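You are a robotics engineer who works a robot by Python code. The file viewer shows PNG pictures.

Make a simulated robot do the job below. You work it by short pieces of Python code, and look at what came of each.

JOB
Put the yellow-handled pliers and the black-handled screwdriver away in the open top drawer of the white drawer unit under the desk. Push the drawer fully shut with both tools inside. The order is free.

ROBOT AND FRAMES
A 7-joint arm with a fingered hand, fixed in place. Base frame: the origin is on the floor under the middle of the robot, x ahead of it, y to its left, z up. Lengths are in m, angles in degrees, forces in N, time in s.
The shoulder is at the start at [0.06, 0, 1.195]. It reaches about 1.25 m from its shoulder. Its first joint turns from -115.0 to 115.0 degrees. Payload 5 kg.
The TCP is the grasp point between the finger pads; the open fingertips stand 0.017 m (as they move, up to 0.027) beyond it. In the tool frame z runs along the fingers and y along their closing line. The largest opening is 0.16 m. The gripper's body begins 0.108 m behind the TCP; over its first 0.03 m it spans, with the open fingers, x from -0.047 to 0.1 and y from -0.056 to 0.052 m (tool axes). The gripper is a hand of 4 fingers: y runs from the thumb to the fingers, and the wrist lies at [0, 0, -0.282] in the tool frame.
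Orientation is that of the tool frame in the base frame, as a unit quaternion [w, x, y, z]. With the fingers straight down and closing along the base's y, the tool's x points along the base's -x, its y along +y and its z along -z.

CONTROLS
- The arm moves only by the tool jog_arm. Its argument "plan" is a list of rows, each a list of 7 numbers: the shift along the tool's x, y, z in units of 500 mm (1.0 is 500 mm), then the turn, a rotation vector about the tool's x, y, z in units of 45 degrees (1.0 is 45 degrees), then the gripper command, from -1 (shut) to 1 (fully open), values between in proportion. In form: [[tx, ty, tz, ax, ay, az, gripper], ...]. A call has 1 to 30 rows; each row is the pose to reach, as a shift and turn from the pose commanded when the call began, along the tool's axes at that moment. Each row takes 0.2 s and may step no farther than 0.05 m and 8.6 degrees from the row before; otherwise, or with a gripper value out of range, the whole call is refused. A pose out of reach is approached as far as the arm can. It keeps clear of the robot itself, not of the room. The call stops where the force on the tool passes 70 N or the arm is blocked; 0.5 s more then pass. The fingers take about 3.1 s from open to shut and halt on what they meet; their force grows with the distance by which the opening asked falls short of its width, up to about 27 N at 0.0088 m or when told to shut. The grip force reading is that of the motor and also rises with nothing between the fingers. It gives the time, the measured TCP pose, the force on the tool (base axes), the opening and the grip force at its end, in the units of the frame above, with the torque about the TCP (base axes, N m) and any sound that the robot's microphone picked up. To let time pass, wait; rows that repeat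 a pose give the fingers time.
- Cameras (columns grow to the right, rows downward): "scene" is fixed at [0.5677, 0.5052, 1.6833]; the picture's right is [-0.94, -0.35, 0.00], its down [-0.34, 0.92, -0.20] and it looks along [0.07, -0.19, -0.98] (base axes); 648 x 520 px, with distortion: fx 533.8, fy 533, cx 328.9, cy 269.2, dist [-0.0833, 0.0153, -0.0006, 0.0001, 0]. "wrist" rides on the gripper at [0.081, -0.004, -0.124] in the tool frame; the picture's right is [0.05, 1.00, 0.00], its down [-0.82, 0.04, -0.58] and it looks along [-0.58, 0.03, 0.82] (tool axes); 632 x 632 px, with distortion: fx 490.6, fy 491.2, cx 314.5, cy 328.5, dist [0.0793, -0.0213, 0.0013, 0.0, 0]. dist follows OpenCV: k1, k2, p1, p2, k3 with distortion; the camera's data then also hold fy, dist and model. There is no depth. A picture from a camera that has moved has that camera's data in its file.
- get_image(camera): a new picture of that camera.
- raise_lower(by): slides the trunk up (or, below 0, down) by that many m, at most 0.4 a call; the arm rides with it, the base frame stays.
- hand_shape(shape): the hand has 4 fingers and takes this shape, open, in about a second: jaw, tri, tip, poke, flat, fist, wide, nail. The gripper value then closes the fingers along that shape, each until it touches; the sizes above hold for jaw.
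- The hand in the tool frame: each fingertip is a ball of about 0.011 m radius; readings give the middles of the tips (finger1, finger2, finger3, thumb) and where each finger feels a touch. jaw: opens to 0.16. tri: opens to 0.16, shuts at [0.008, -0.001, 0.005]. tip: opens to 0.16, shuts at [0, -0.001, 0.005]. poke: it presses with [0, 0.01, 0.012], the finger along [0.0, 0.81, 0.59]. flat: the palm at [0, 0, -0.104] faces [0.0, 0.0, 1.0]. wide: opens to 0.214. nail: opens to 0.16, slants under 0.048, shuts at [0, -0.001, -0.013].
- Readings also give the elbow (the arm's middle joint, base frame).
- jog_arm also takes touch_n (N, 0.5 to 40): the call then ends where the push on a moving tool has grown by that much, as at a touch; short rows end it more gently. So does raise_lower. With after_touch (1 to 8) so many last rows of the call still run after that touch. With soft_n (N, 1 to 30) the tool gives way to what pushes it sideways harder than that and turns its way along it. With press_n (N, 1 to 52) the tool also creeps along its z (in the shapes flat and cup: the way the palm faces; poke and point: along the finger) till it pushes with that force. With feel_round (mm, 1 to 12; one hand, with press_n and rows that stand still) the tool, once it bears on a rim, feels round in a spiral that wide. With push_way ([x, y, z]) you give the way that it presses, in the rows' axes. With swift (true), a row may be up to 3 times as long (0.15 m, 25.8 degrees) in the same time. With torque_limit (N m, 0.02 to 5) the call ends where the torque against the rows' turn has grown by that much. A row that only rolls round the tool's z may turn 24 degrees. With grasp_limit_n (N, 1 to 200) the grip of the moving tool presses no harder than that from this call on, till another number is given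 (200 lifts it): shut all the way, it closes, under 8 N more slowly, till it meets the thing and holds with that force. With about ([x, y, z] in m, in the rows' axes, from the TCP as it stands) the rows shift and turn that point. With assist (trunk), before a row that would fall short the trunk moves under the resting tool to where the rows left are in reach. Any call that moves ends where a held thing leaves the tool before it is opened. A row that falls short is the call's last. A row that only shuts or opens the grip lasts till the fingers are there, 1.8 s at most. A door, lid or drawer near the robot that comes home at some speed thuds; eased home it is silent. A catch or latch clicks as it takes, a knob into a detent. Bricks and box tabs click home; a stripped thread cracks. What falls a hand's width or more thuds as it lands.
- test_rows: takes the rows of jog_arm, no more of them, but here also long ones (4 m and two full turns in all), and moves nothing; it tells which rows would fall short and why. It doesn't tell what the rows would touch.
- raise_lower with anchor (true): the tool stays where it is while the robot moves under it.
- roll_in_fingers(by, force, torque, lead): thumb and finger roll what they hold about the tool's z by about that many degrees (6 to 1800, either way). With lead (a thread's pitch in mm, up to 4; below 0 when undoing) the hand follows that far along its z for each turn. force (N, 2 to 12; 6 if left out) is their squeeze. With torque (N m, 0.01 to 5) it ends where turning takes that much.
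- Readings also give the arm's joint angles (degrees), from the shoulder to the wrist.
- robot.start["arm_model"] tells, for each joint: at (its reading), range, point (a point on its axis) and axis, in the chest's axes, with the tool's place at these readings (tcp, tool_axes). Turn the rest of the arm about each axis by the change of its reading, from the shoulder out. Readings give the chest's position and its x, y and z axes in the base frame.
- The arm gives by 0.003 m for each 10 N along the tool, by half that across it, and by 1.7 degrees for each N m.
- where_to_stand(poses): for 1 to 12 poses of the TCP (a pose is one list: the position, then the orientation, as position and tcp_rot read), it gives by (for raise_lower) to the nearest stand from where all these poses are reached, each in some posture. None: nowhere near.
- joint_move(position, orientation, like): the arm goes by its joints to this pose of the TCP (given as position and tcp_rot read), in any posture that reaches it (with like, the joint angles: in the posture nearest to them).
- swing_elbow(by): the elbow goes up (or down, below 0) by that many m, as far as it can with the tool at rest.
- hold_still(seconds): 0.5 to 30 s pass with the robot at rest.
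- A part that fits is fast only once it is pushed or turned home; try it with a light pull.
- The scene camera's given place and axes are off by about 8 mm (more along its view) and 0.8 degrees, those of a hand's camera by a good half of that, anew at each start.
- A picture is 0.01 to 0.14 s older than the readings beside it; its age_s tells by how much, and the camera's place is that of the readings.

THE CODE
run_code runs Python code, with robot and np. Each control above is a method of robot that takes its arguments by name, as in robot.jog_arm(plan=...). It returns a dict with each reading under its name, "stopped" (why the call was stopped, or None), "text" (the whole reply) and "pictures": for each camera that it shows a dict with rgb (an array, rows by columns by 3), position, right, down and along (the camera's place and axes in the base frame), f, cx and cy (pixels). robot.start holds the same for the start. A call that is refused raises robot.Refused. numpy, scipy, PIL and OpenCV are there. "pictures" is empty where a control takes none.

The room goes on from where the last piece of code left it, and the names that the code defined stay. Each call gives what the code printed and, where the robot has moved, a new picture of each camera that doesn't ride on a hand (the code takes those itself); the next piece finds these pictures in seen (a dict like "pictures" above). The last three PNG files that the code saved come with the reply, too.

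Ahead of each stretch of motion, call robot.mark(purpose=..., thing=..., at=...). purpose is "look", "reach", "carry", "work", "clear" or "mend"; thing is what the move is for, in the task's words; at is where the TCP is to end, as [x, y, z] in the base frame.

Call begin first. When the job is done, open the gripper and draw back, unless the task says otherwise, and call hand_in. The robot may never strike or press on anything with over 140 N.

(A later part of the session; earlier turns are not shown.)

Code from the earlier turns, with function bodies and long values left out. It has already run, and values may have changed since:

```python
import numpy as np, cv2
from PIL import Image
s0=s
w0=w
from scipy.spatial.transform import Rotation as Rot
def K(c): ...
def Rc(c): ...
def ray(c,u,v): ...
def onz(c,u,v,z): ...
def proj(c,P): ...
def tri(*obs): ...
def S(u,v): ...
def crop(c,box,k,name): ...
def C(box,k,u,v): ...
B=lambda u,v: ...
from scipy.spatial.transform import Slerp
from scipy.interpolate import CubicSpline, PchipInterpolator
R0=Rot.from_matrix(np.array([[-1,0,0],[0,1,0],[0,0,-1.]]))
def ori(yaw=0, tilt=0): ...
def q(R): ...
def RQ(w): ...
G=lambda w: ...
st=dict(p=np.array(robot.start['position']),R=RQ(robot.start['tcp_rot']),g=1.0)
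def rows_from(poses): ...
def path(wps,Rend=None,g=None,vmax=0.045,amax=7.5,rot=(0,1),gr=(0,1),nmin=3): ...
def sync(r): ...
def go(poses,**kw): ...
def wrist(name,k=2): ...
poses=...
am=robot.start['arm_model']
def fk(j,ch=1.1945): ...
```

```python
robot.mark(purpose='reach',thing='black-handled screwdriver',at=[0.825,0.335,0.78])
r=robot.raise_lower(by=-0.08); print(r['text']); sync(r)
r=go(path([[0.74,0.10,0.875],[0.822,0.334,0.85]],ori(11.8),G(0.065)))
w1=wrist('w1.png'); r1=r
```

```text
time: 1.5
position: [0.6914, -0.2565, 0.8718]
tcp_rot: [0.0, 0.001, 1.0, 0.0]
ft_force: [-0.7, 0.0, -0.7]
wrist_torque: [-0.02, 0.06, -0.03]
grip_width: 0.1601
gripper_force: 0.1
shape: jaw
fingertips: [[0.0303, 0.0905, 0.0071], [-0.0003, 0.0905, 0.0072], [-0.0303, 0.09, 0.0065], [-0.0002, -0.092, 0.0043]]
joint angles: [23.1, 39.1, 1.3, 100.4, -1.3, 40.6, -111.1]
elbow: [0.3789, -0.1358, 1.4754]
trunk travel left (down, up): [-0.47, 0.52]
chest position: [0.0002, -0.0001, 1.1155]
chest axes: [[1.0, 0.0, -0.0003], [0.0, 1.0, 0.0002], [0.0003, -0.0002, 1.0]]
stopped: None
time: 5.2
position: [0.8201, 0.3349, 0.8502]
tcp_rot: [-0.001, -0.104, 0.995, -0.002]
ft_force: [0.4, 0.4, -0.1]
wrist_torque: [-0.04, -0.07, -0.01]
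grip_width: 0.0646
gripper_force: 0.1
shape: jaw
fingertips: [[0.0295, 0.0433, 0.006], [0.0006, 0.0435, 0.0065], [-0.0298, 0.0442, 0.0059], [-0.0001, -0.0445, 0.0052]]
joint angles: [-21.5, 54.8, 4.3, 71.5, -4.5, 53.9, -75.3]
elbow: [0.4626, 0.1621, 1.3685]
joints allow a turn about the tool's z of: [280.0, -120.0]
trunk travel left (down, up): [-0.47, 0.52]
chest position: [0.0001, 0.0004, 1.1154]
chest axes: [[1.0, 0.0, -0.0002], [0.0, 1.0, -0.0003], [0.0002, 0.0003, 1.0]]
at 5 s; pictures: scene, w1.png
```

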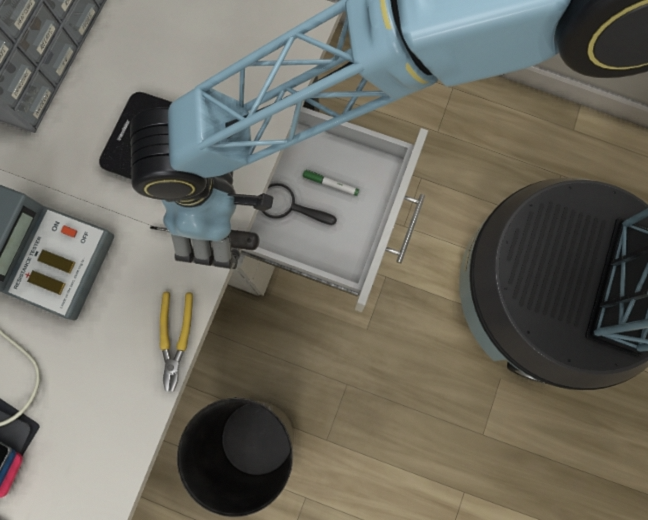

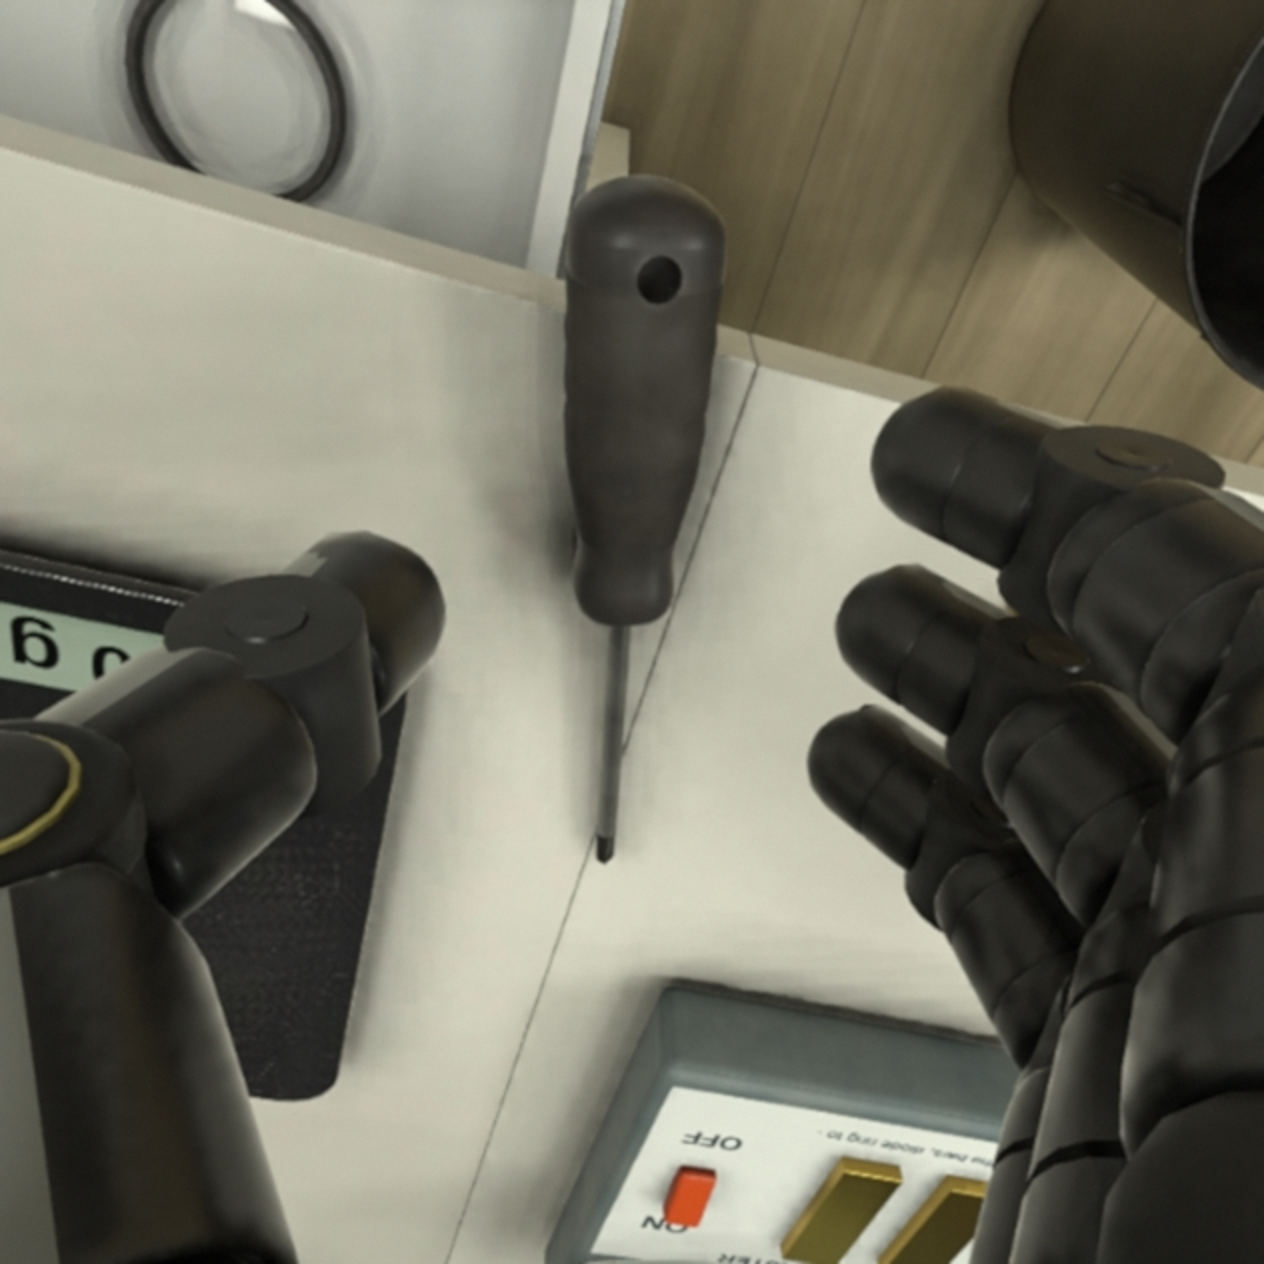

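```python
W=lambda u,v:((u+.5)/2-.5,(v+.5)/2-.5)
A=lambda u,v:C((140,205),10,u,v)
print('tip',tri((s0,*A(100,222)),(w1,*W(604,862))))
print('hole',tri((s0,*A(1092,350)),(w1,*W(659,279))))
print('seam',tri((s0,*A(948,510)),(w1,*W(757,365))))
print('switch',tri((s0,*S(207,694)),(w1,*W(690,1200))))
print('lens',tri((s0,*B(462,785)),(w1,*W(236,88))))
for z in (0.75,0.755,0.76):
    print(z,'seam',onz(w1,*W(757,365),z),'edge',onz(w1,*W(0,146),z),onz(w1,*W(500,292),z),onz(w1,*W(880,398),z))
    print('  handle L/R',onz(w1,*W(565,400),z+.015),onz(w1,*W(708,400),z+.015),'neck',onz(w1,*W(621,600),z+.012),'tip',onz(w1,*W(604,862),z+.004),'end',onz(w1,*W(645,176),z+.015))
def tips(r): return np.array(r['position'])+RQ(r['tcp_rot']).apply(np.array(r['fingertips']))
print(proj(w1,tips(r1))*2+.5)
```

```text
tip (array([0.9681, 0.3644, 0.7558]), [np.float64(0.0015080638964109247), np.float64(0.0015080638964106803)])
hole (array([0.7813, 0.3305, 0.7959]), [np.float64(0.0017111090798152193), np.float64(0.0017111090798150295)])
seam (array([0.8024, 0.3595, 0.7593]), [np.float64(0.0010451908671015864), np.float64(0.0010451908671013648)])
switch (array([1.087 , 0.4269, 0.7919]), [np.float64(0.0011142145795712604), np.float64(0.0011142145795714458)])
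lens (array([0.8632, 0.1117, 0.3177]), [np.float64(0.0025165280754809926), np.float64(0.002516528075480975)])
0.75 seam [0.8062 0.3614 0.75  ] edge [0.805  0.2023 0.75  ] [0.8055 0.3019 0.75  ] [0.8064 0.3915 0.75  ]
  handle L/R [0.8197 0.3204 0.765 ] [0.8117 0.3505 0.765 ] neck [0.8678 0.3454 0.762 ] tip [0.9686 0.3659 0.754 ] end [0.7733 0.3257 0.765 ]
0.755 seam [0.8047 0.3603 0.755 ] edge [0.8036 0.2049 0.755 ] [0.8041 0.3022 0.755 ] [0.8049 0.3898 0.755 ]
  handle L/R [0.8178 0.3202 0.77  ] [0.81   0.3496 0.77  ] neck [0.8648 0.3447 0.767 ] tip [0.9634 0.3647 0.759 ] end [0.7725 0.3254 0.77  ]
0.76 seam [0.8033 0.3593 0.76  ] edge [0.8021 0.2074 0.76  ] [0.8026 0.3025 0.76  ] [0.8034 0.3881 0.76  ]
  handle L/R [0.8159 0.3201 0.775 ] [0.8083 0.3487 0.775 ] neck [0.8617 0.3439 0.772 ] tip [0.9582 0.3636 0.764 ] end [0.7718 0.3252 0.775 ]
[[952.07   443.5749]
 [906.7835 617.9702]
 [874.2565 767.6069]
 [335.4695 602.4973]]
at 5 s; pictures: none, as the robot has not moved
```

```python
robot.mark(purpose='reach',thing='black-handled screwdriver',at=[0.823,0.336,0.775])
r=go(path([[0.824,0.336,0.775]],ori(11.7),G(0.05),vmax=0.025))
if r['stopped'] is None and abs(r['ft_force'][2])<10:
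    r=go([(st['p'],st['R'],-1.0)],grasp_limit_n=16)
w2=wrist('w2.png')
```

```text
stopped: None
time: 6.9
position: [0.8211, 0.3338, 0.7737]
tcp_rot: [0.0, -0.104, 0.995, -0.001]
ft_force: [0.5, -0.2, -0.6]
wrist_torque: [0.01, 0.01, 0.0]
grip_width: 0.05
gripper_force: 0.1
shape: jaw
fingertips: [[0.0297, 0.0351, 0.0063], [-0.0004, 0.0355, 0.0064], [-0.0296, 0.0342, 0.0059], [-0.0002, -0.0368, 0.004]]
joint angles: [-21.3, 60.4, 4.4, 70.5, -5.2, 49.3, -75.0]
elbow: [0.4824, 0.1684, 1.3247]
joints allow a turn about the tool's z of: [280.0, -120.0]
trunk travel left (down, up): [-0.47, 0.52]
chest position: [-0.0, 0.0003, 1.1154]
chest axes: [[1.0, 0.0, -0.0001], [0.0, 1.0, -0.0002], [0.0001, 0.0002, 1.0]]
stopped: None
time: 8.6
position: [0.821, 0.334, 0.7739]
tcp_rot: [0.0, -0.104, 0.995, -0.001]
ft_force: [0.3, -0.3, 0.0]
mean force: [-0.18, 0.17, -0.04]
wrist_torque: [-0.01, 0.0, 0.01]
grip_width: 0.0301
gripper_force: 15.9
shape: jaw
fingertips: [[0.0301, 0.0258, 0.0062], [-0.0005, 0.0254, 0.0062], [-0.0305, 0.0223, 0.0065], [-0.0002, -0.0279, 0.0034]]
touch: [[0.0297, 0.015, 0.0048], [0.0007, 0.0146, 0.0067], [-0.0311, 0.0114, 0.0085], [0.0006, -0.0158, 0.0058]]
joint angles: [-21.3, 60.4, 4.4, 70.6, -5.2, 49.2, -75.0]
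elbow: [0.4815, 0.1702, 1.3254]
joints allow a turn about the tool's z of: [280.0, -120.0]
trunk travel left (down, up): [-0.47, 0.52]
chest position: [-0.0, 0.0004, 1.1154]
chest axes: [[1.0, 0.0, -0.0001], [0.0, 1.0, -0.0002], [0.0001, 0.0002, 1.0]]
at 9 s; pictures: scene, w2.png
```

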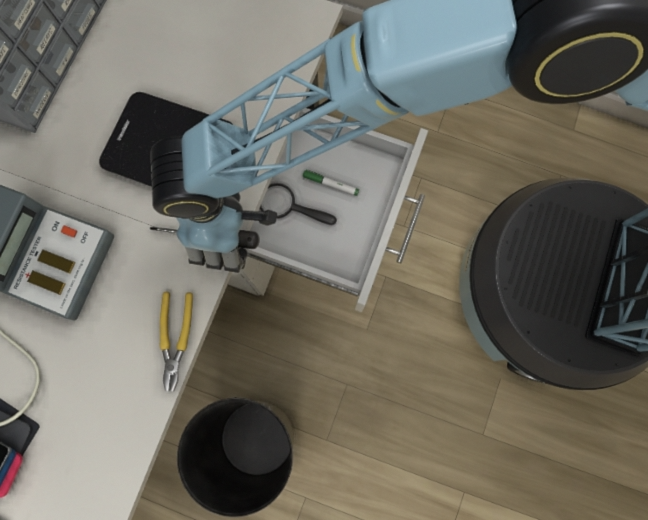

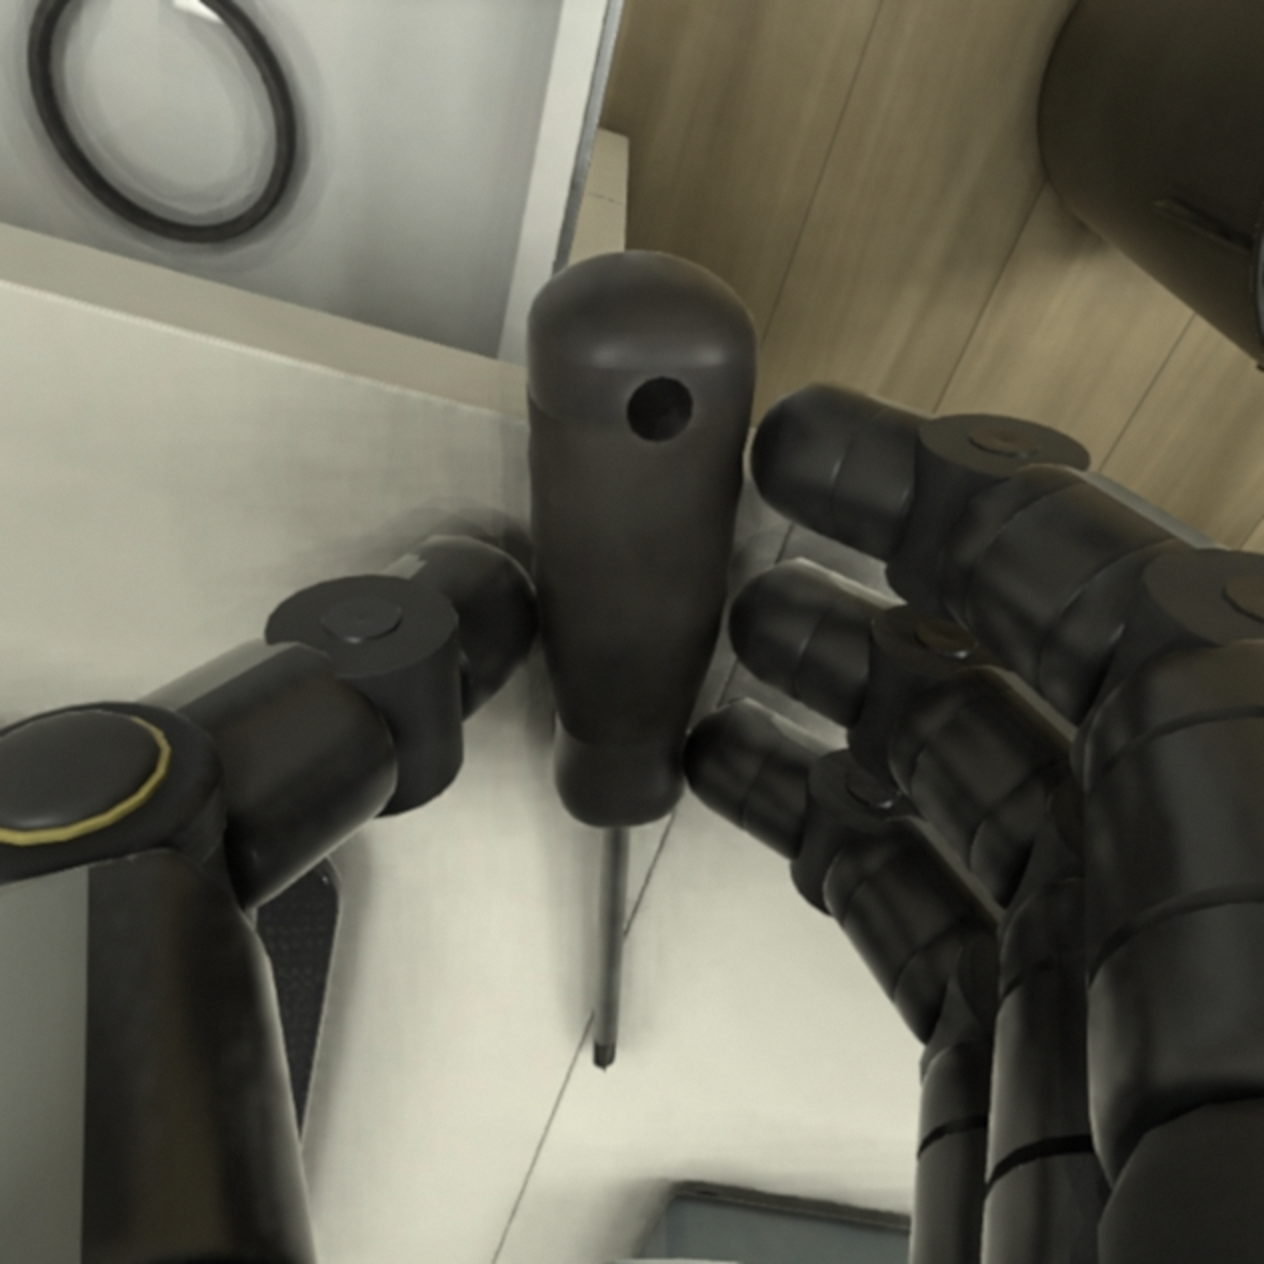

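```python
r2=r
def to_tool_plane(c,r,u,v,x):
    o,d=ray(c,u,v);Rr=RQ(r['tcp_rot']).inv();o=Rr.apply(o-np.array(r['position']));d=Rr.apply(d);return o+d*(x-o[0])/d[0]
for n,u,v,x in [('f1 tip',815,455,.03),('f1 dip',1000,440,.042),('f1 dip out',1088,455,.042),('f1 pip',1262,595,.043),('f1 pip in',1145,590,.043),('f2 dip',945,635,.012),('th ip',360,620,.012),('th ip out',268,630,.012),('th mcp',75,778,.015),('th mcp in',220,790,.013)]:
    print(n,to_tool_plane(w2,r2,*W(u,v),x))
# drawer left wall, two views
for z in (0.56,0.57,0.58,0.59):
    print(z,'w1',onz(w1,*W(573,0),z),onz(w1,*W(527,265),z),'w2',onz(w2,*W(562,0),z),onz(w2,*W(499,355),z),'s',onz(s0,*B(950,1278),z),onz(s0,*B(350,1060),z))
    print('    right rim inner w0',onz(w0,*C((332,0),4,1005,0),z),onz(w0,*C((332,0),4,665,1065),z),'s',onz(s0,*B(1245,465),z))
for z in (0.505,0.515,0.525): print(z,'lens',onz(w2,*W(160,100),z),onz(w2,*W(290,130),z),onz(w1,*W(236,88),z),onz(s0,*B(462,785),z))
```

```text
f1 tip [ 0.03    0.023  -0.0067]
f1 dip [ 0.042   0.0365 -0.029 ]
f1 dip out [ 0.042   0.0443 -0.0321]
f1 pip [ 0.043   0.0463 -0.0601]
f1 pip in [ 0.043   0.0377 -0.0601]
f2 dip [ 0.012   0.0406 -0.02  ]
th ip [ 0.012  -0.0335 -0.0224]
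th ip out [ 0.012  -0.0437 -0.0255]
th mcp [ 0.015  -0.0518 -0.0553]
th mcp in [ 0.013  -0.0395 -0.0543]
0.56 w1 [0.7602 0.2987 0.56  ] [0.8477 0.2997 0.56  ] w2 [0.7604 0.2987 0.56  ] [0.8628 0.2991 0.56  ] s [0.5807 0.2914 0.56  ] [0.8114 0.2912 0.56  ]
    right rim inner w0 [ 0.6188 -0.0327  0.56  ] [ 0.8716 -0.0332  0.56  ] s [ 0.5811 -0.0423  0.56  ]
0.57 w1 [0.7597 0.2991 0.57  ] [0.8451 0.3001 0.57  ] w2 [0.7599 0.2992 0.57  ] [0.8592 0.2995 0.57  ] s [0.5806 0.2933 0.57  ] [0.8092 0.2931 0.57  ]
    right rim inner w0 [ 0.6186 -0.0371  0.57  ] [ 0.8665 -0.0376  0.57  ] s [ 0.5809 -0.0374  0.57  ]
0.58 w1 [0.7593 0.2994 0.58  ] [0.8425 0.3004 0.58  ] w2 [0.7594 0.2996 0.58  ] [0.8557 0.3    0.58  ] s [0.5804 0.2952 0.58  ] [0.8071 0.295  0.58  ]
    right rim inner w0 [ 0.6184 -0.0415  0.58  ] [ 0.8614 -0.042   0.58  ] s [ 0.5808 -0.0325  0.58  ]
0.59 w1 [0.7588 0.2998 0.59  ] [0.84   0.3008 0.59  ] w2 [0.7588 0.3001 0.59  ] [0.8522 0.3004 0.59  ] s [0.5803 0.2971 0.59  ] [0.8049 0.2969 0.59  ]
    right rim inner w0 [ 0.6182 -0.0459  0.59  ] [ 0.8563 -0.0464  0.59  ] s [ 0.5807 -0.0277  0.59  ]
0.505 lens [0.8278 0.1698 0.505 ] [0.8246 0.2126 0.505 ] [0.8274 0.1714 0.505 ] [0.8237 0.1637 0.505 ]
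0.515 lens [0.8256 0.1734 0.515 ] [0.8226 0.2151 0.515 ] [0.8255 0.1745 0.515 ] [0.8216 0.1666 0.515 ]
0.525 lens [0.8235 0.1771 0.525 ] [0.8205 0.2177 0.525 ] [0.8237 0.1775 0.525 ] [0.8194 0.1695 0.525 ]
at 9 s; pictures: none, as the robot has not moved
```

```python
robot.mark(purpose='carry',thing='black-handled screwdriver',at=[0.66,0.231,0.53])
ps=path([[0.820,0.335,0.795],[0.78,0.315,0.825],[0.68,0.255,0.815],[0.632,0.235,0.77],[0.632,0.232,0.70],[0.655,0.231,0.61],[0.66,0.231,0.556]],ori(2),vmax=0.035,rot=(0.1,0.55))
print(len(ps)); print(robot.test_rows(plan=rows_from(ps))['text'])
r=go(ps)
w3=wrist('w3.png'); r3=r
```

```text
17
every row is in reach
fingertips at the last pose, as now bent (base frame): [[0.627, 0.254, 0.549], [0.657, 0.255, 0.549], [0.687, 0.254, 0.549], [0.659, 0.203, 0.551]]
stopped: None
time: 12.4
position: [0.6597, 0.2315, 0.5566]
tcp_rot: [-0.001, -0.017, 1.0, 0.0]
ft_force: [-0.3, 0.5, -0.7]
wrist_torque: [-0.03, 0.07, 0.01]
grip_width: 0.0271
gripper_force: 16.0
shape: jaw
fingertips: [[0.0302, 0.0233, 0.0054], [0.0001, 0.024, 0.0056], [-0.0302, 0.0204, 0.0058], [0.0003, -0.0251, 0.0023]]
touch: [[0.0304, 0.0159, 0.005], [0.0003, 0.016, 0.0068], [-0.031, 0.0121, 0.0101], [0.0009, -0.0166, 0.0054]]
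joint angles: [-20.5, 67.0, 0.7, 97.3, -2.1, 15.7, -69.1]
elbow: [0.5073, 0.1667, 1.2699]
joints allow a turn about the tool's z of: [300.0, -150.0]
trunk travel left (down, up): [-0.47, 0.52]
chest position: [0.0001, 0.0004, 1.1159]
chest axes: [[1.0, 0.0, -0.0002], [0.0, 1.0, -0.0003], [0.0002, 0.0003, 1.0]]
at 12 s; pictures: scene, w3.png
```

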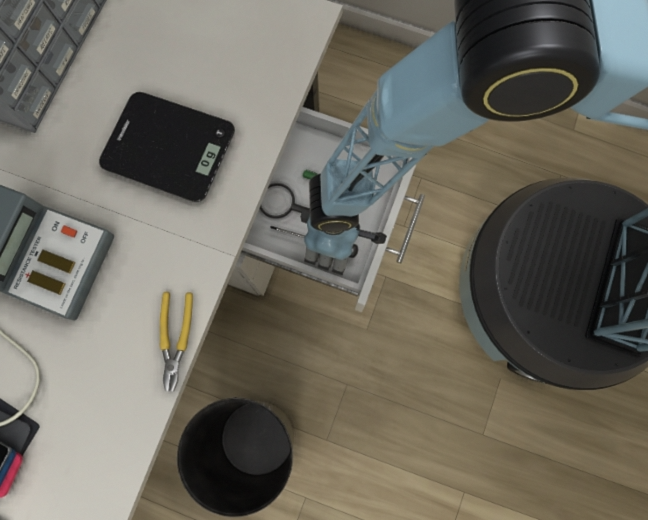

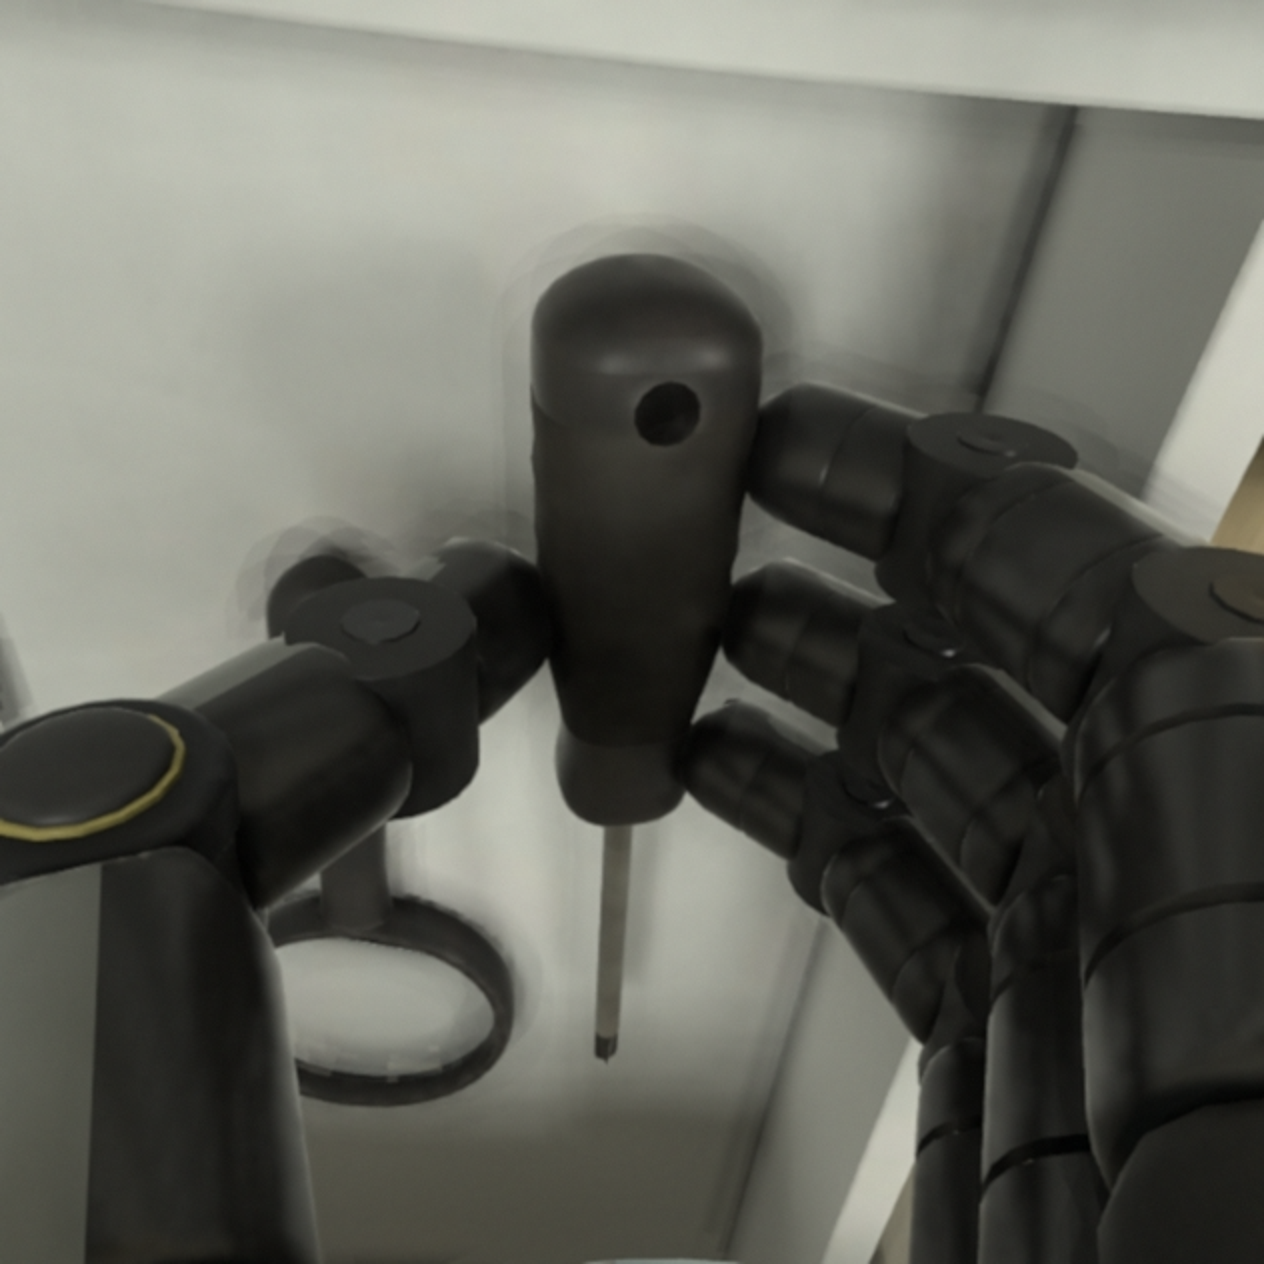

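```python
for z in (0.50,0.51,0.52): print(z,'floor/wall',onz(w3,*W(1073,115),z),onz(w3,*W(985,390),z),onz(w3,*W(820,925),z),'lens edge',onz(w3,*W(513,1010),z+.006),'mag end',onz(w3,*W(320,555),z+.008))
for z in (0.56,0.57,0.58): print(z,'rim in',onz(w3,*W(1263,220),z),onz(w3,*W(1143,495),z),onz(w3,*W(825,1260),z),'front in',onz(w3,*W(700,70),z))
```

```text
0.5 floor/wall [0.5949 0.2963 0.5   ] [0.6394 0.2962 0.5   ] [0.792  0.2954 0.5   ] lens edge [0.8287 0.2119 0.506 ] mag end [0.6809 0.1707 0.508 ]
0.51 floor/wall [0.594  0.2923 0.51  ] [0.636  0.2922 0.51  ] [0.7802 0.2915 0.51  ] lens edge [0.8145 0.2126 0.516 ] mag end [0.6751 0.1738 0.518 ]
0.52 floor/wall [0.5931 0.2883 0.52  ] [0.6327 0.2883 0.52  ] [0.7685 0.2876 0.52  ] lens edge [0.8002 0.2133 0.526 ] mag end [0.6692 0.1769 0.528 ]
0.56 rim in [0.5982 0.297  0.56  ] [0.6318 0.2973 0.56  ] [0.846  0.2969 0.56  ] front in [0.5884 0.2322 0.56  ]
0.57 rim in [0.5966 0.291  0.57  ] [0.6274 0.2912 0.57  ] [0.824  0.2909 0.57  ] front in [0.5876 0.2316 0.57  ]
0.58 rim in [0.595  0.2849 0.58  ] [0.6231 0.2852 0.58  ] [0.802  0.2849 0.58  ] front in [0.5868 0.2309 0.58  ]
at 12 s; pictures: none, as the robot has not moved
```

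```python
robot.mark(purpose='carry',thing='black-handled screwdriver',at=[0.66,0.231,0.52])
ps=[(np.array([0.66,0.231,z]),st['R'],-1.0) for z in np.arange(0.551,0.508,-0.005)]
r=go(ps,touch_n=2.5)
w4=wrist('w4.png')
```

```text
stopped: stopped in row 7: the force on the tool changed by as much as was asked; the commanded pose now lies on the row's line, as far along as the tool got
time: 14.3
position: [0.6574, 0.2312, 0.5322]
tcp_rot: [0.0, -0.017, 1.0, 0.001]
ft_force: [0.7, -0.6, -0.1]
wrist_torque: [0.06, 0.03, 0.04]
grip_width: 0.0272
gripper_force: 15.9
shape: jaw
fingertips: [[0.0302, 0.0233, 0.0054], [0.0001, 0.024, 0.0056], [-0.0302, 0.0204, 0.0058], [0.0003, -0.0251, 0.0023]]
touch: [[0.0296, 0.0166, 0.0052], [0.0007, 0.0169, 0.0069], [-0.0312, 0.012, 0.0093], [0.0004, -0.0162, 0.0055]]
joint angles: [-20.4, 69.8, 0.8, 95.6, -2.5, 14.6, -68.9]
elbow: [0.5111, 0.1685, 1.2476]
joints allow a turn about the tool's z of: [300.0, -150.0]
trunk travel left (down, up): [-0.471, 0.519]
chest position: [0.0001, 0.0003, 1.1159]
chest axes: [[1.0, 0.0, -0.0001], [0.0, 1.0, -0.0002], [0.0001, 0.0002, 1.0]]
stopped in row 7: the force on the tool changed by as much as was asked; the commanded pose now lies on the row's line, as far along as the tool got
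at 14 s; pictures: scene, w4.png
```

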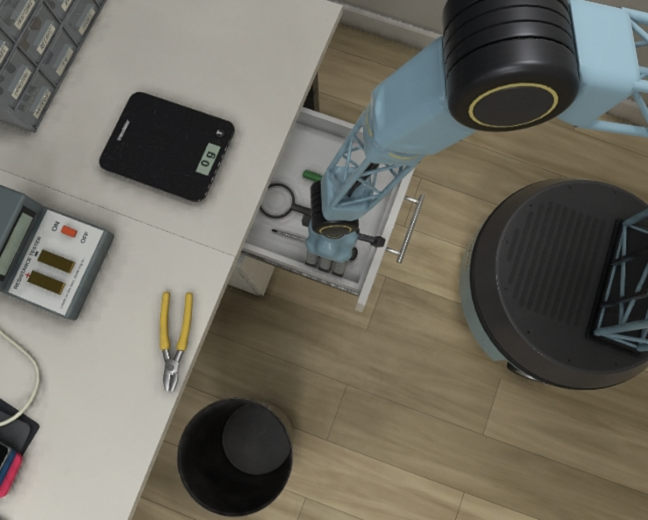

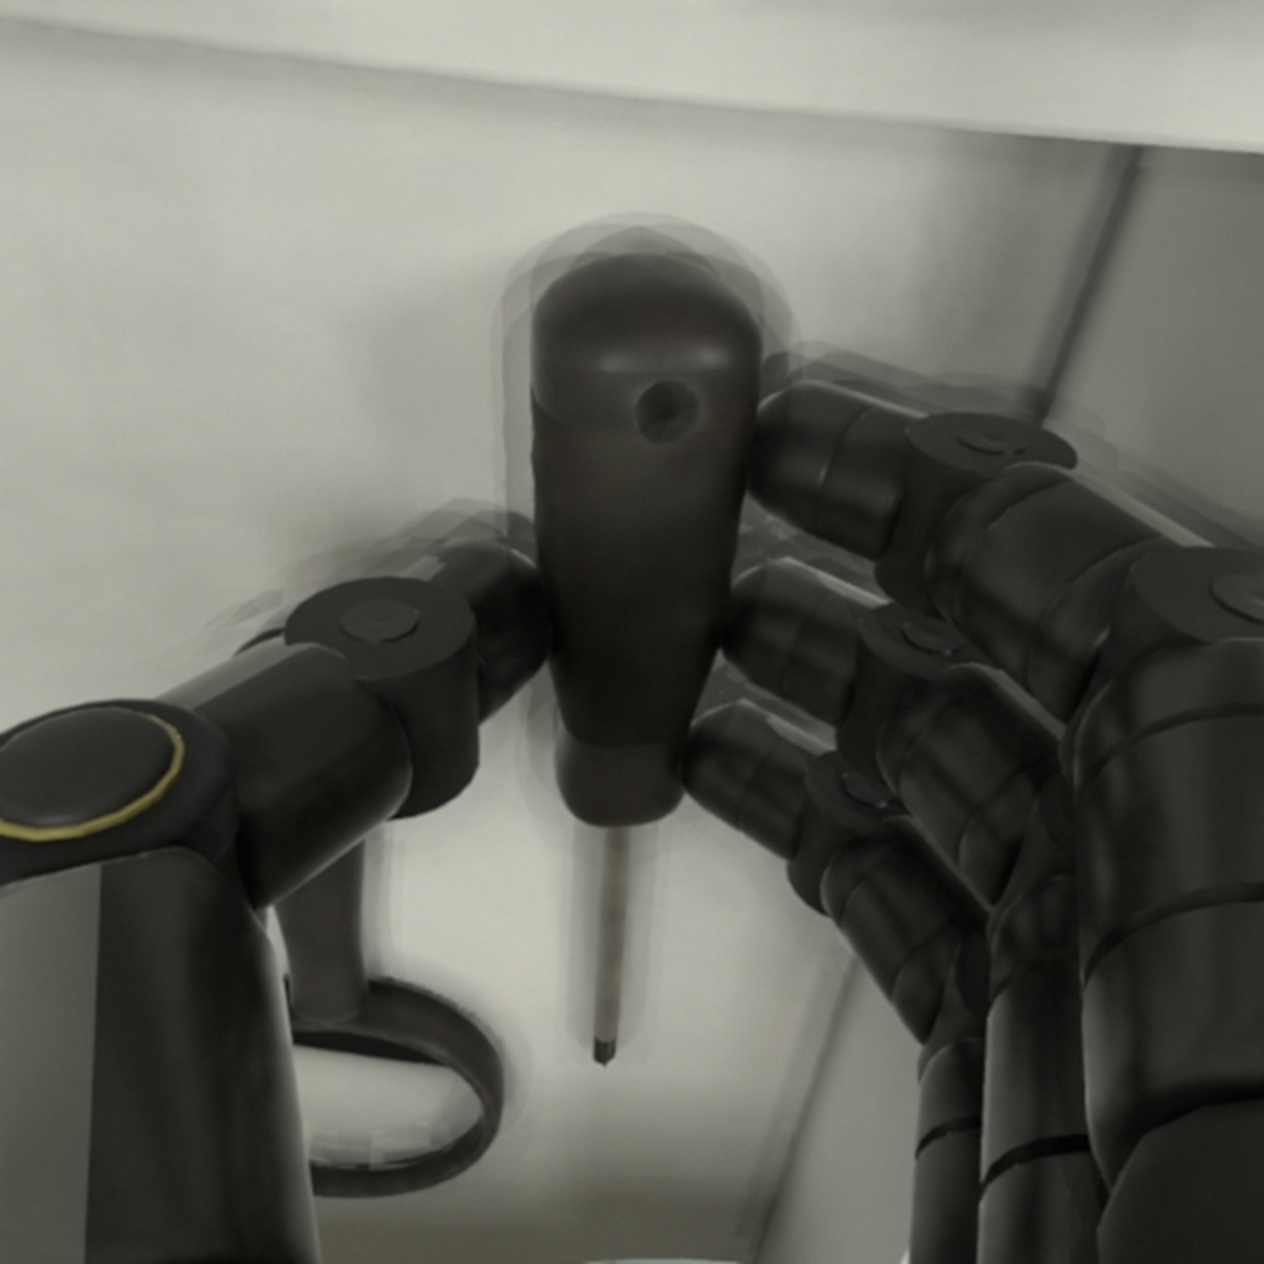

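```python
r4=r
for z in (0.495,0.50,0.505,0.51,0.515):
    print(z,'w3',onz(w3,*W(1073,115),z)[1],onz(w3,*W(985,390),z)[1],onz(w3,*W(820,925),z)[1],'w4',onz(w4,*W(1135,155),z)[1],onz(w4,*W(1042,410),z)[1],onz(w4,*W(852,965),z)[1], 's', onz(s0,*B(1222,533),z)[1])
    print('   lens far edge',onz(w3,*W(385,1105),z+.012),onz(w4,*W(360,1196),z+.012),onz(w2,*W(200,241),z+.012))
    print('   lens left edge',onz(w3,*W(513,1010),z+.01),onz(w4,*W(503,1085),z+.01),onz(w2,*W(296,140),z+.01))
for z in (0.55,0.555,0.56,0.565,0.57): print(z,'front in',onz(w3,*W(700,70),z),onz(w4,*W(700,103),z),'rim',onz(w3,*W(825,1260),z),onz(w4,*W(903,1258),z),onz(w2,*W(499,355),z))
s=seen['scene']; crop(s,(280,200,400,300),10,'a.png')
Image.fromarray(np.clip(w4['rgb']*1.6,0,255).astype(np.uint8)).resize((1264,1264),Image.BICUBIC).save('b.png')
```

```text
0.495 w3 0.29831622620592074 0.29822536463224786 0.2974170372229314 w4 0.2987446293429551 0.29853047891899265 0.2983154398828532 s -0.04287488709950049
   lens far edge [0.8774 0.1735 0.507 ] [0.8776 0.1726 0.507 ] [0.8698 0.1833 0.507 ]
   lens left edge [0.8302 0.2118 0.505 ] [0.824  0.2123 0.505 ] [0.8272 0.2147 0.505 ]
0.5 w3 0.2963211531172902 0.29623272751073987 0.2954460710775445 w4 0.29640760275112804 0.2962001570993623 0.295991850656715 s -0.04056875696780182
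   lens far edge [0.8688 0.1749 0.512 ] [0.8675 0.1744 0.512 ] [0.8682 0.1849 0.512 ]
   lens left edge [0.823  0.2122 0.51  ] [0.8158 0.2127 0.51  ] [0.8261 0.216  0.51  ]
0.505 w3 0.29432608002865956 0.2942400903892319 0.29347510493215756 w4 0.29407057615930104 0.293869835279732 0.29366826143057684 s -0.038262626836103264
   lens far edge [0.8602 0.1763 0.517 ] [0.8574 0.1761 0.517 ] [0.8666 0.1866 0.517 ]
   lens left edge [0.8159 0.2125 0.515 ] [0.8076 0.2131 0.515 ] [0.825  0.2172 0.515 ]
0.51 w3 0.292331006940029 0.2922474532677239 0.2915041387867707 w4 0.291733549567474 0.29153951346010165 0.29134467220443866 s -0.035956496704404484
   lens far edge [0.8517 0.1778 0.522 ] [0.8473 0.1779 0.522 ] [0.8649 0.1883 0.522 ]
   lens left edge [0.8088 0.2129 0.52  ] [0.7994 0.2135 0.52  ] [0.824  0.2185 0.52  ]
0.515 w3 0.2903359338513984 0.2902548161462159 0.2895331726413838 w4 0.289396522975647 0.2892091916404713 0.2890210829783005 s -0.033650366572705814
   lens far edge [0.8431 0.1792 0.527 ] [0.8372 0.1796 0.527 ] [0.8633 0.1899 0.527 ]
   lens left edge [0.8017 0.2132 0.525 ] [0.7913 0.2139 0.525 ] [0.8229 0.2198 0.525 ]
0.55 front in [0.5892 0.2329 0.55  ] [0.5899 0.2318 0.55  ] rim [0.868  0.3029 0.55  ] [0.8068 0.3039 0.55  ] [0.8663 0.2987 0.55  ]
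0.555 front in [0.5888 0.2326 0.555 ] [0.5894 0.2315 0.555 ] rim [0.857  0.2999 0.555 ] [0.7959 0.3001 0.555 ] [0.8645 0.2989 0.555 ]
0.56 front in [0.5884 0.2322 0.56  ] [0.5888 0.2311 0.56  ] rim [0.846  0.2969 0.56  ] [0.7851 0.2963 0.56  ] [0.8628 0.2991 0.56  ]
0.565 front in [0.588  0.2319 0.565 ] [0.5883 0.2307 0.565 ] rim [0.835  0.2939 0.565 ] [0.7742 0.2925 0.565 ] [0.861  0.2993 0.565 ]
0.57 front in [0.5876 0.2316 0.57  ] [0.5878 0.2304 0.57  ] rim [0.824  0.2909 0.57  ] [0.7633 0.2887 0.57  ] [0.8592 0.2995 0.57  ]
at 14 s; pictures: a.png, b.png
```

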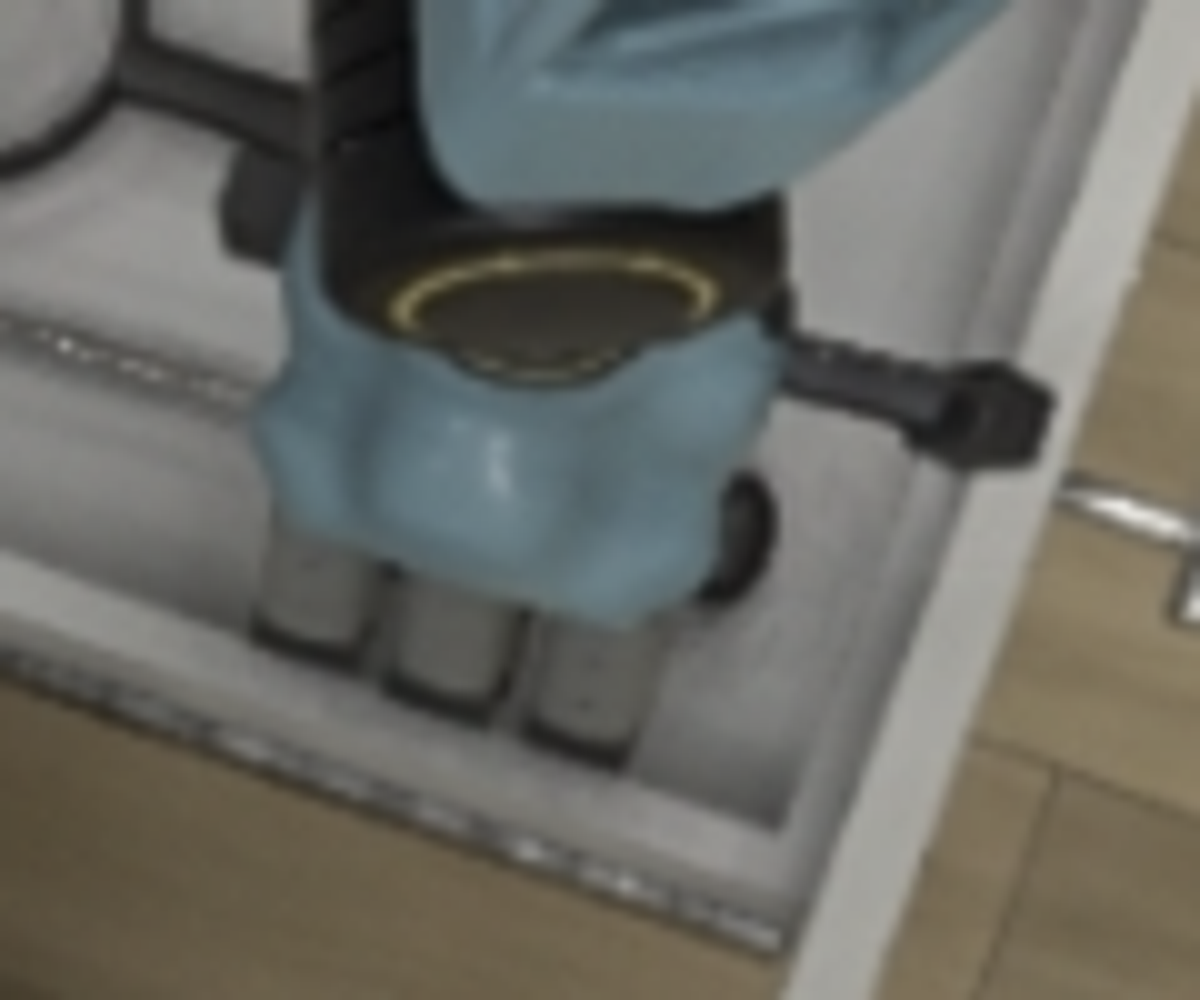

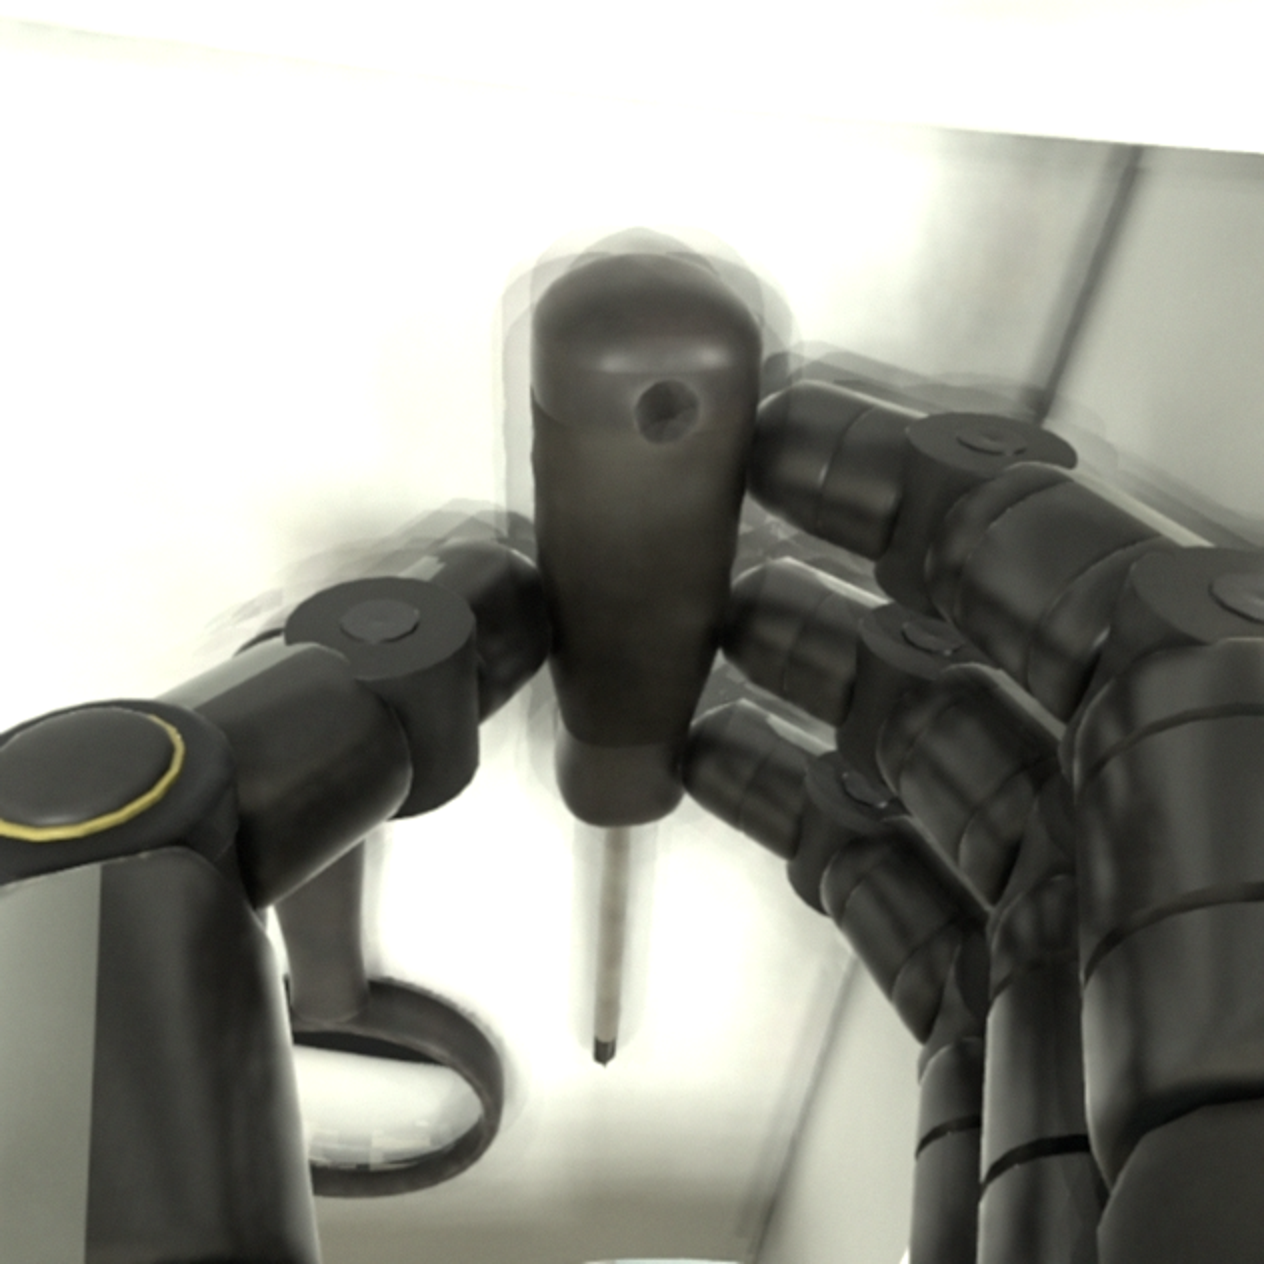

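```python
p0=st['p'].copy()
ps=[(p0+[0,0,-0.003*k],st['R'],-1.0) for k in range(1,8)]
r=go(ps,touch_n=4)
w5=wrist('w5.png')
```

```text
stopped: stopped in row 2: the force on the tool changed by as much as was asked; the commanded pose now lies on the row's line, as far along as the tool got
time: 15.3
position: [0.6571, 0.2313, 0.5318]
tcp_rot: [0.002, -0.016, 1.0, 0.002]
ft_force: [0.5, 0.4, 0.8]
wrist_torque: [0.05, -0.05, 0.0]
grip_width: 0.0272
gripper_force: 15.3
shape: jaw
fingertips: [[0.0302, 0.0233, 0.0054], [0.0001, 0.024, 0.0056], [-0.0302, 0.0204, 0.0058], [0.0003, -0.0251, 0.0023]]
touch: [[0.0297, 0.0165, 0.0038], [0.0016, 0.0164, 0.0068], [-0.0311, 0.0115, 0.0092], [0.0015, -0.0167, 0.0044]]
joint angles: [-20.2, 69.8, 0.9, 95.7, -2.6, 14.2, -68.9]
elbow: [0.5129, 0.1686, 1.2472]
joints allow a turn about the tool's z of: [300.0, -150.0]
trunk travel left (down, up): [-0.471, 0.519]
chest position: [-0.0, 0.0003, 1.1159]
chest axes: [[1.0, 0.0001, -0.0001], [-0.0001, 1.0, -0.0001], [0.0001, 0.0001, 1.0]]
stopped in row 2: the force on the tool changed by as much as was asked; the commanded pose now lies on the row's line, as far along as the tool got
at 15 s; pictures: scene, w5.png
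```

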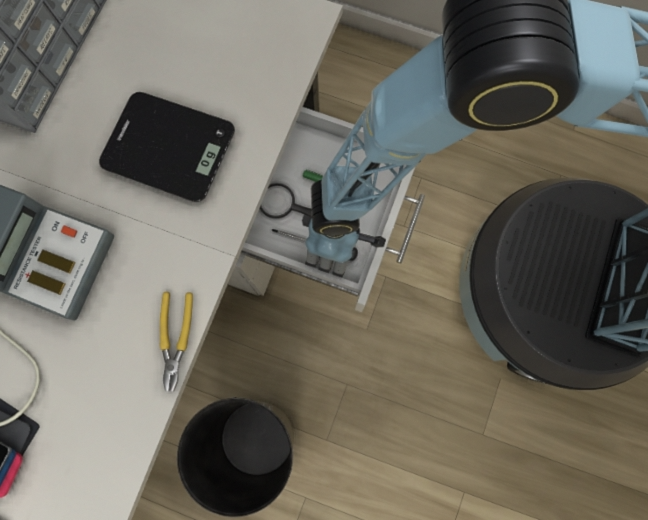

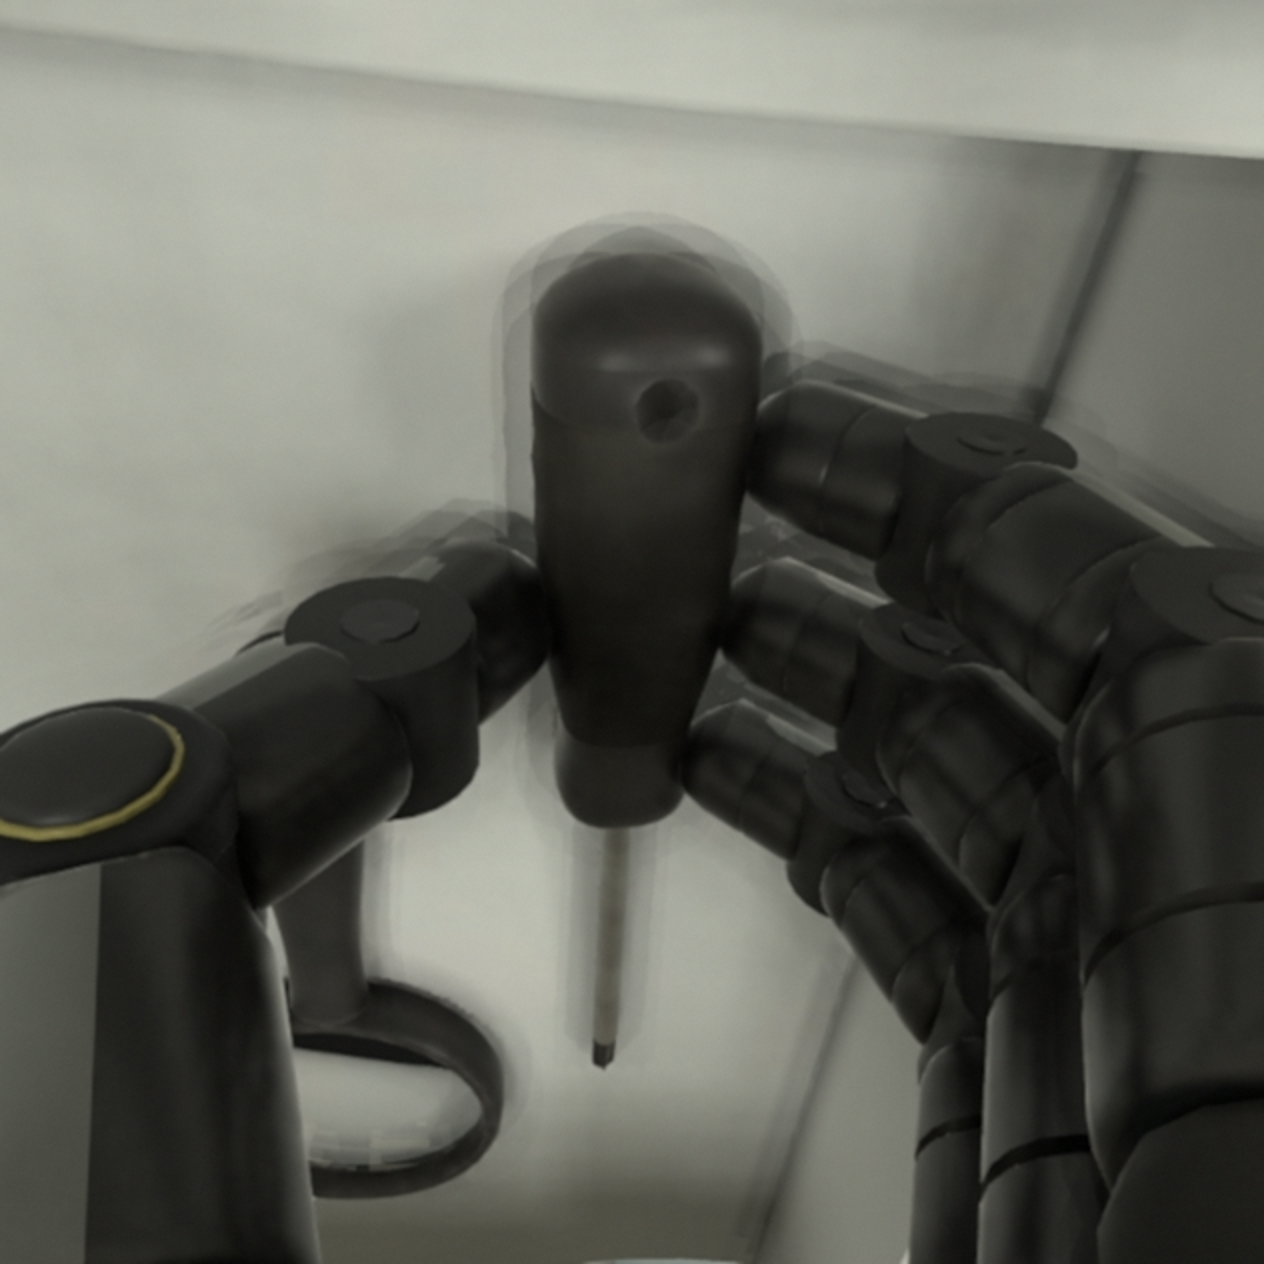

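```python
robot.mark(purpose='clear',thing='black-handled screwdriver',at=[0.657,0.231,0.61])
st['R']=ori(2)
r=go([(st['p'],st['R'],G(0.044))])
w6=wrist('w6.png')
ps1=path([[0.657,0.231,0.60],[0.67,0.245,0.70],[0.71,0.33,0.82],[0.79,0.46,0.86],[0.842,0.518,0.84]],ori(-71.3),G(0.078),vmax=0.04,rot=(0.15,0.95),gr=(0.25,0.9))
print(len(ps1)); print(robot.test_rows(plan=rows_from(ps1))['text'])
```

```text
stopped: None
time: 17.0
position: [0.6576, 0.2252, 0.5285]
tcp_rot: [0.0, -0.014, 1.0, 0.005]
ft_force: [0.1, -11.6, -1.0]
mean force: [0.22, -4.64, 0.06]
wrist_torque: [0.38, 0.02, -0.17]
grip_width: 0.0457
gripper_force: 0.0
shape: jaw
fingertips: [[0.0299, 0.0331, 0.0062], [-0.0003, 0.0323, 0.006], [-0.03, 0.0312, 0.0063], [-0.0008, -0.0349, 0.0034]]
touch: [-, [0.0, 0.0702, -0.0379], [-0.0313, 0.0685, -0.038], -]
joint angles: [-19.5, 69.9, 1.3, 96.0, -2.6, 14.0, -69.2]
elbow: [0.5162, 0.1626, 1.2466]
joints allow a turn about the tool's z of: [300.0, -150.0]
trunk travel left (down, up): [-0.471, 0.519]
chest position: [0.0001, -0.0001, 1.1159]
chest axes: [[1.0, -0.0005, -0.0002], [0.0005, 1.0, 0.0002], [0.0002, -0.0002, 1.0]]
17
every row is in reach
fingertips at the last pose, as now bent (base frame): [[0.861, 0.567, 0.832], [0.871, 0.539, 0.832], [0.88, 0.51, 0.832], [0.807, 0.516, 0.834]]
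at 17 s; pictures: scene, w6.png
```

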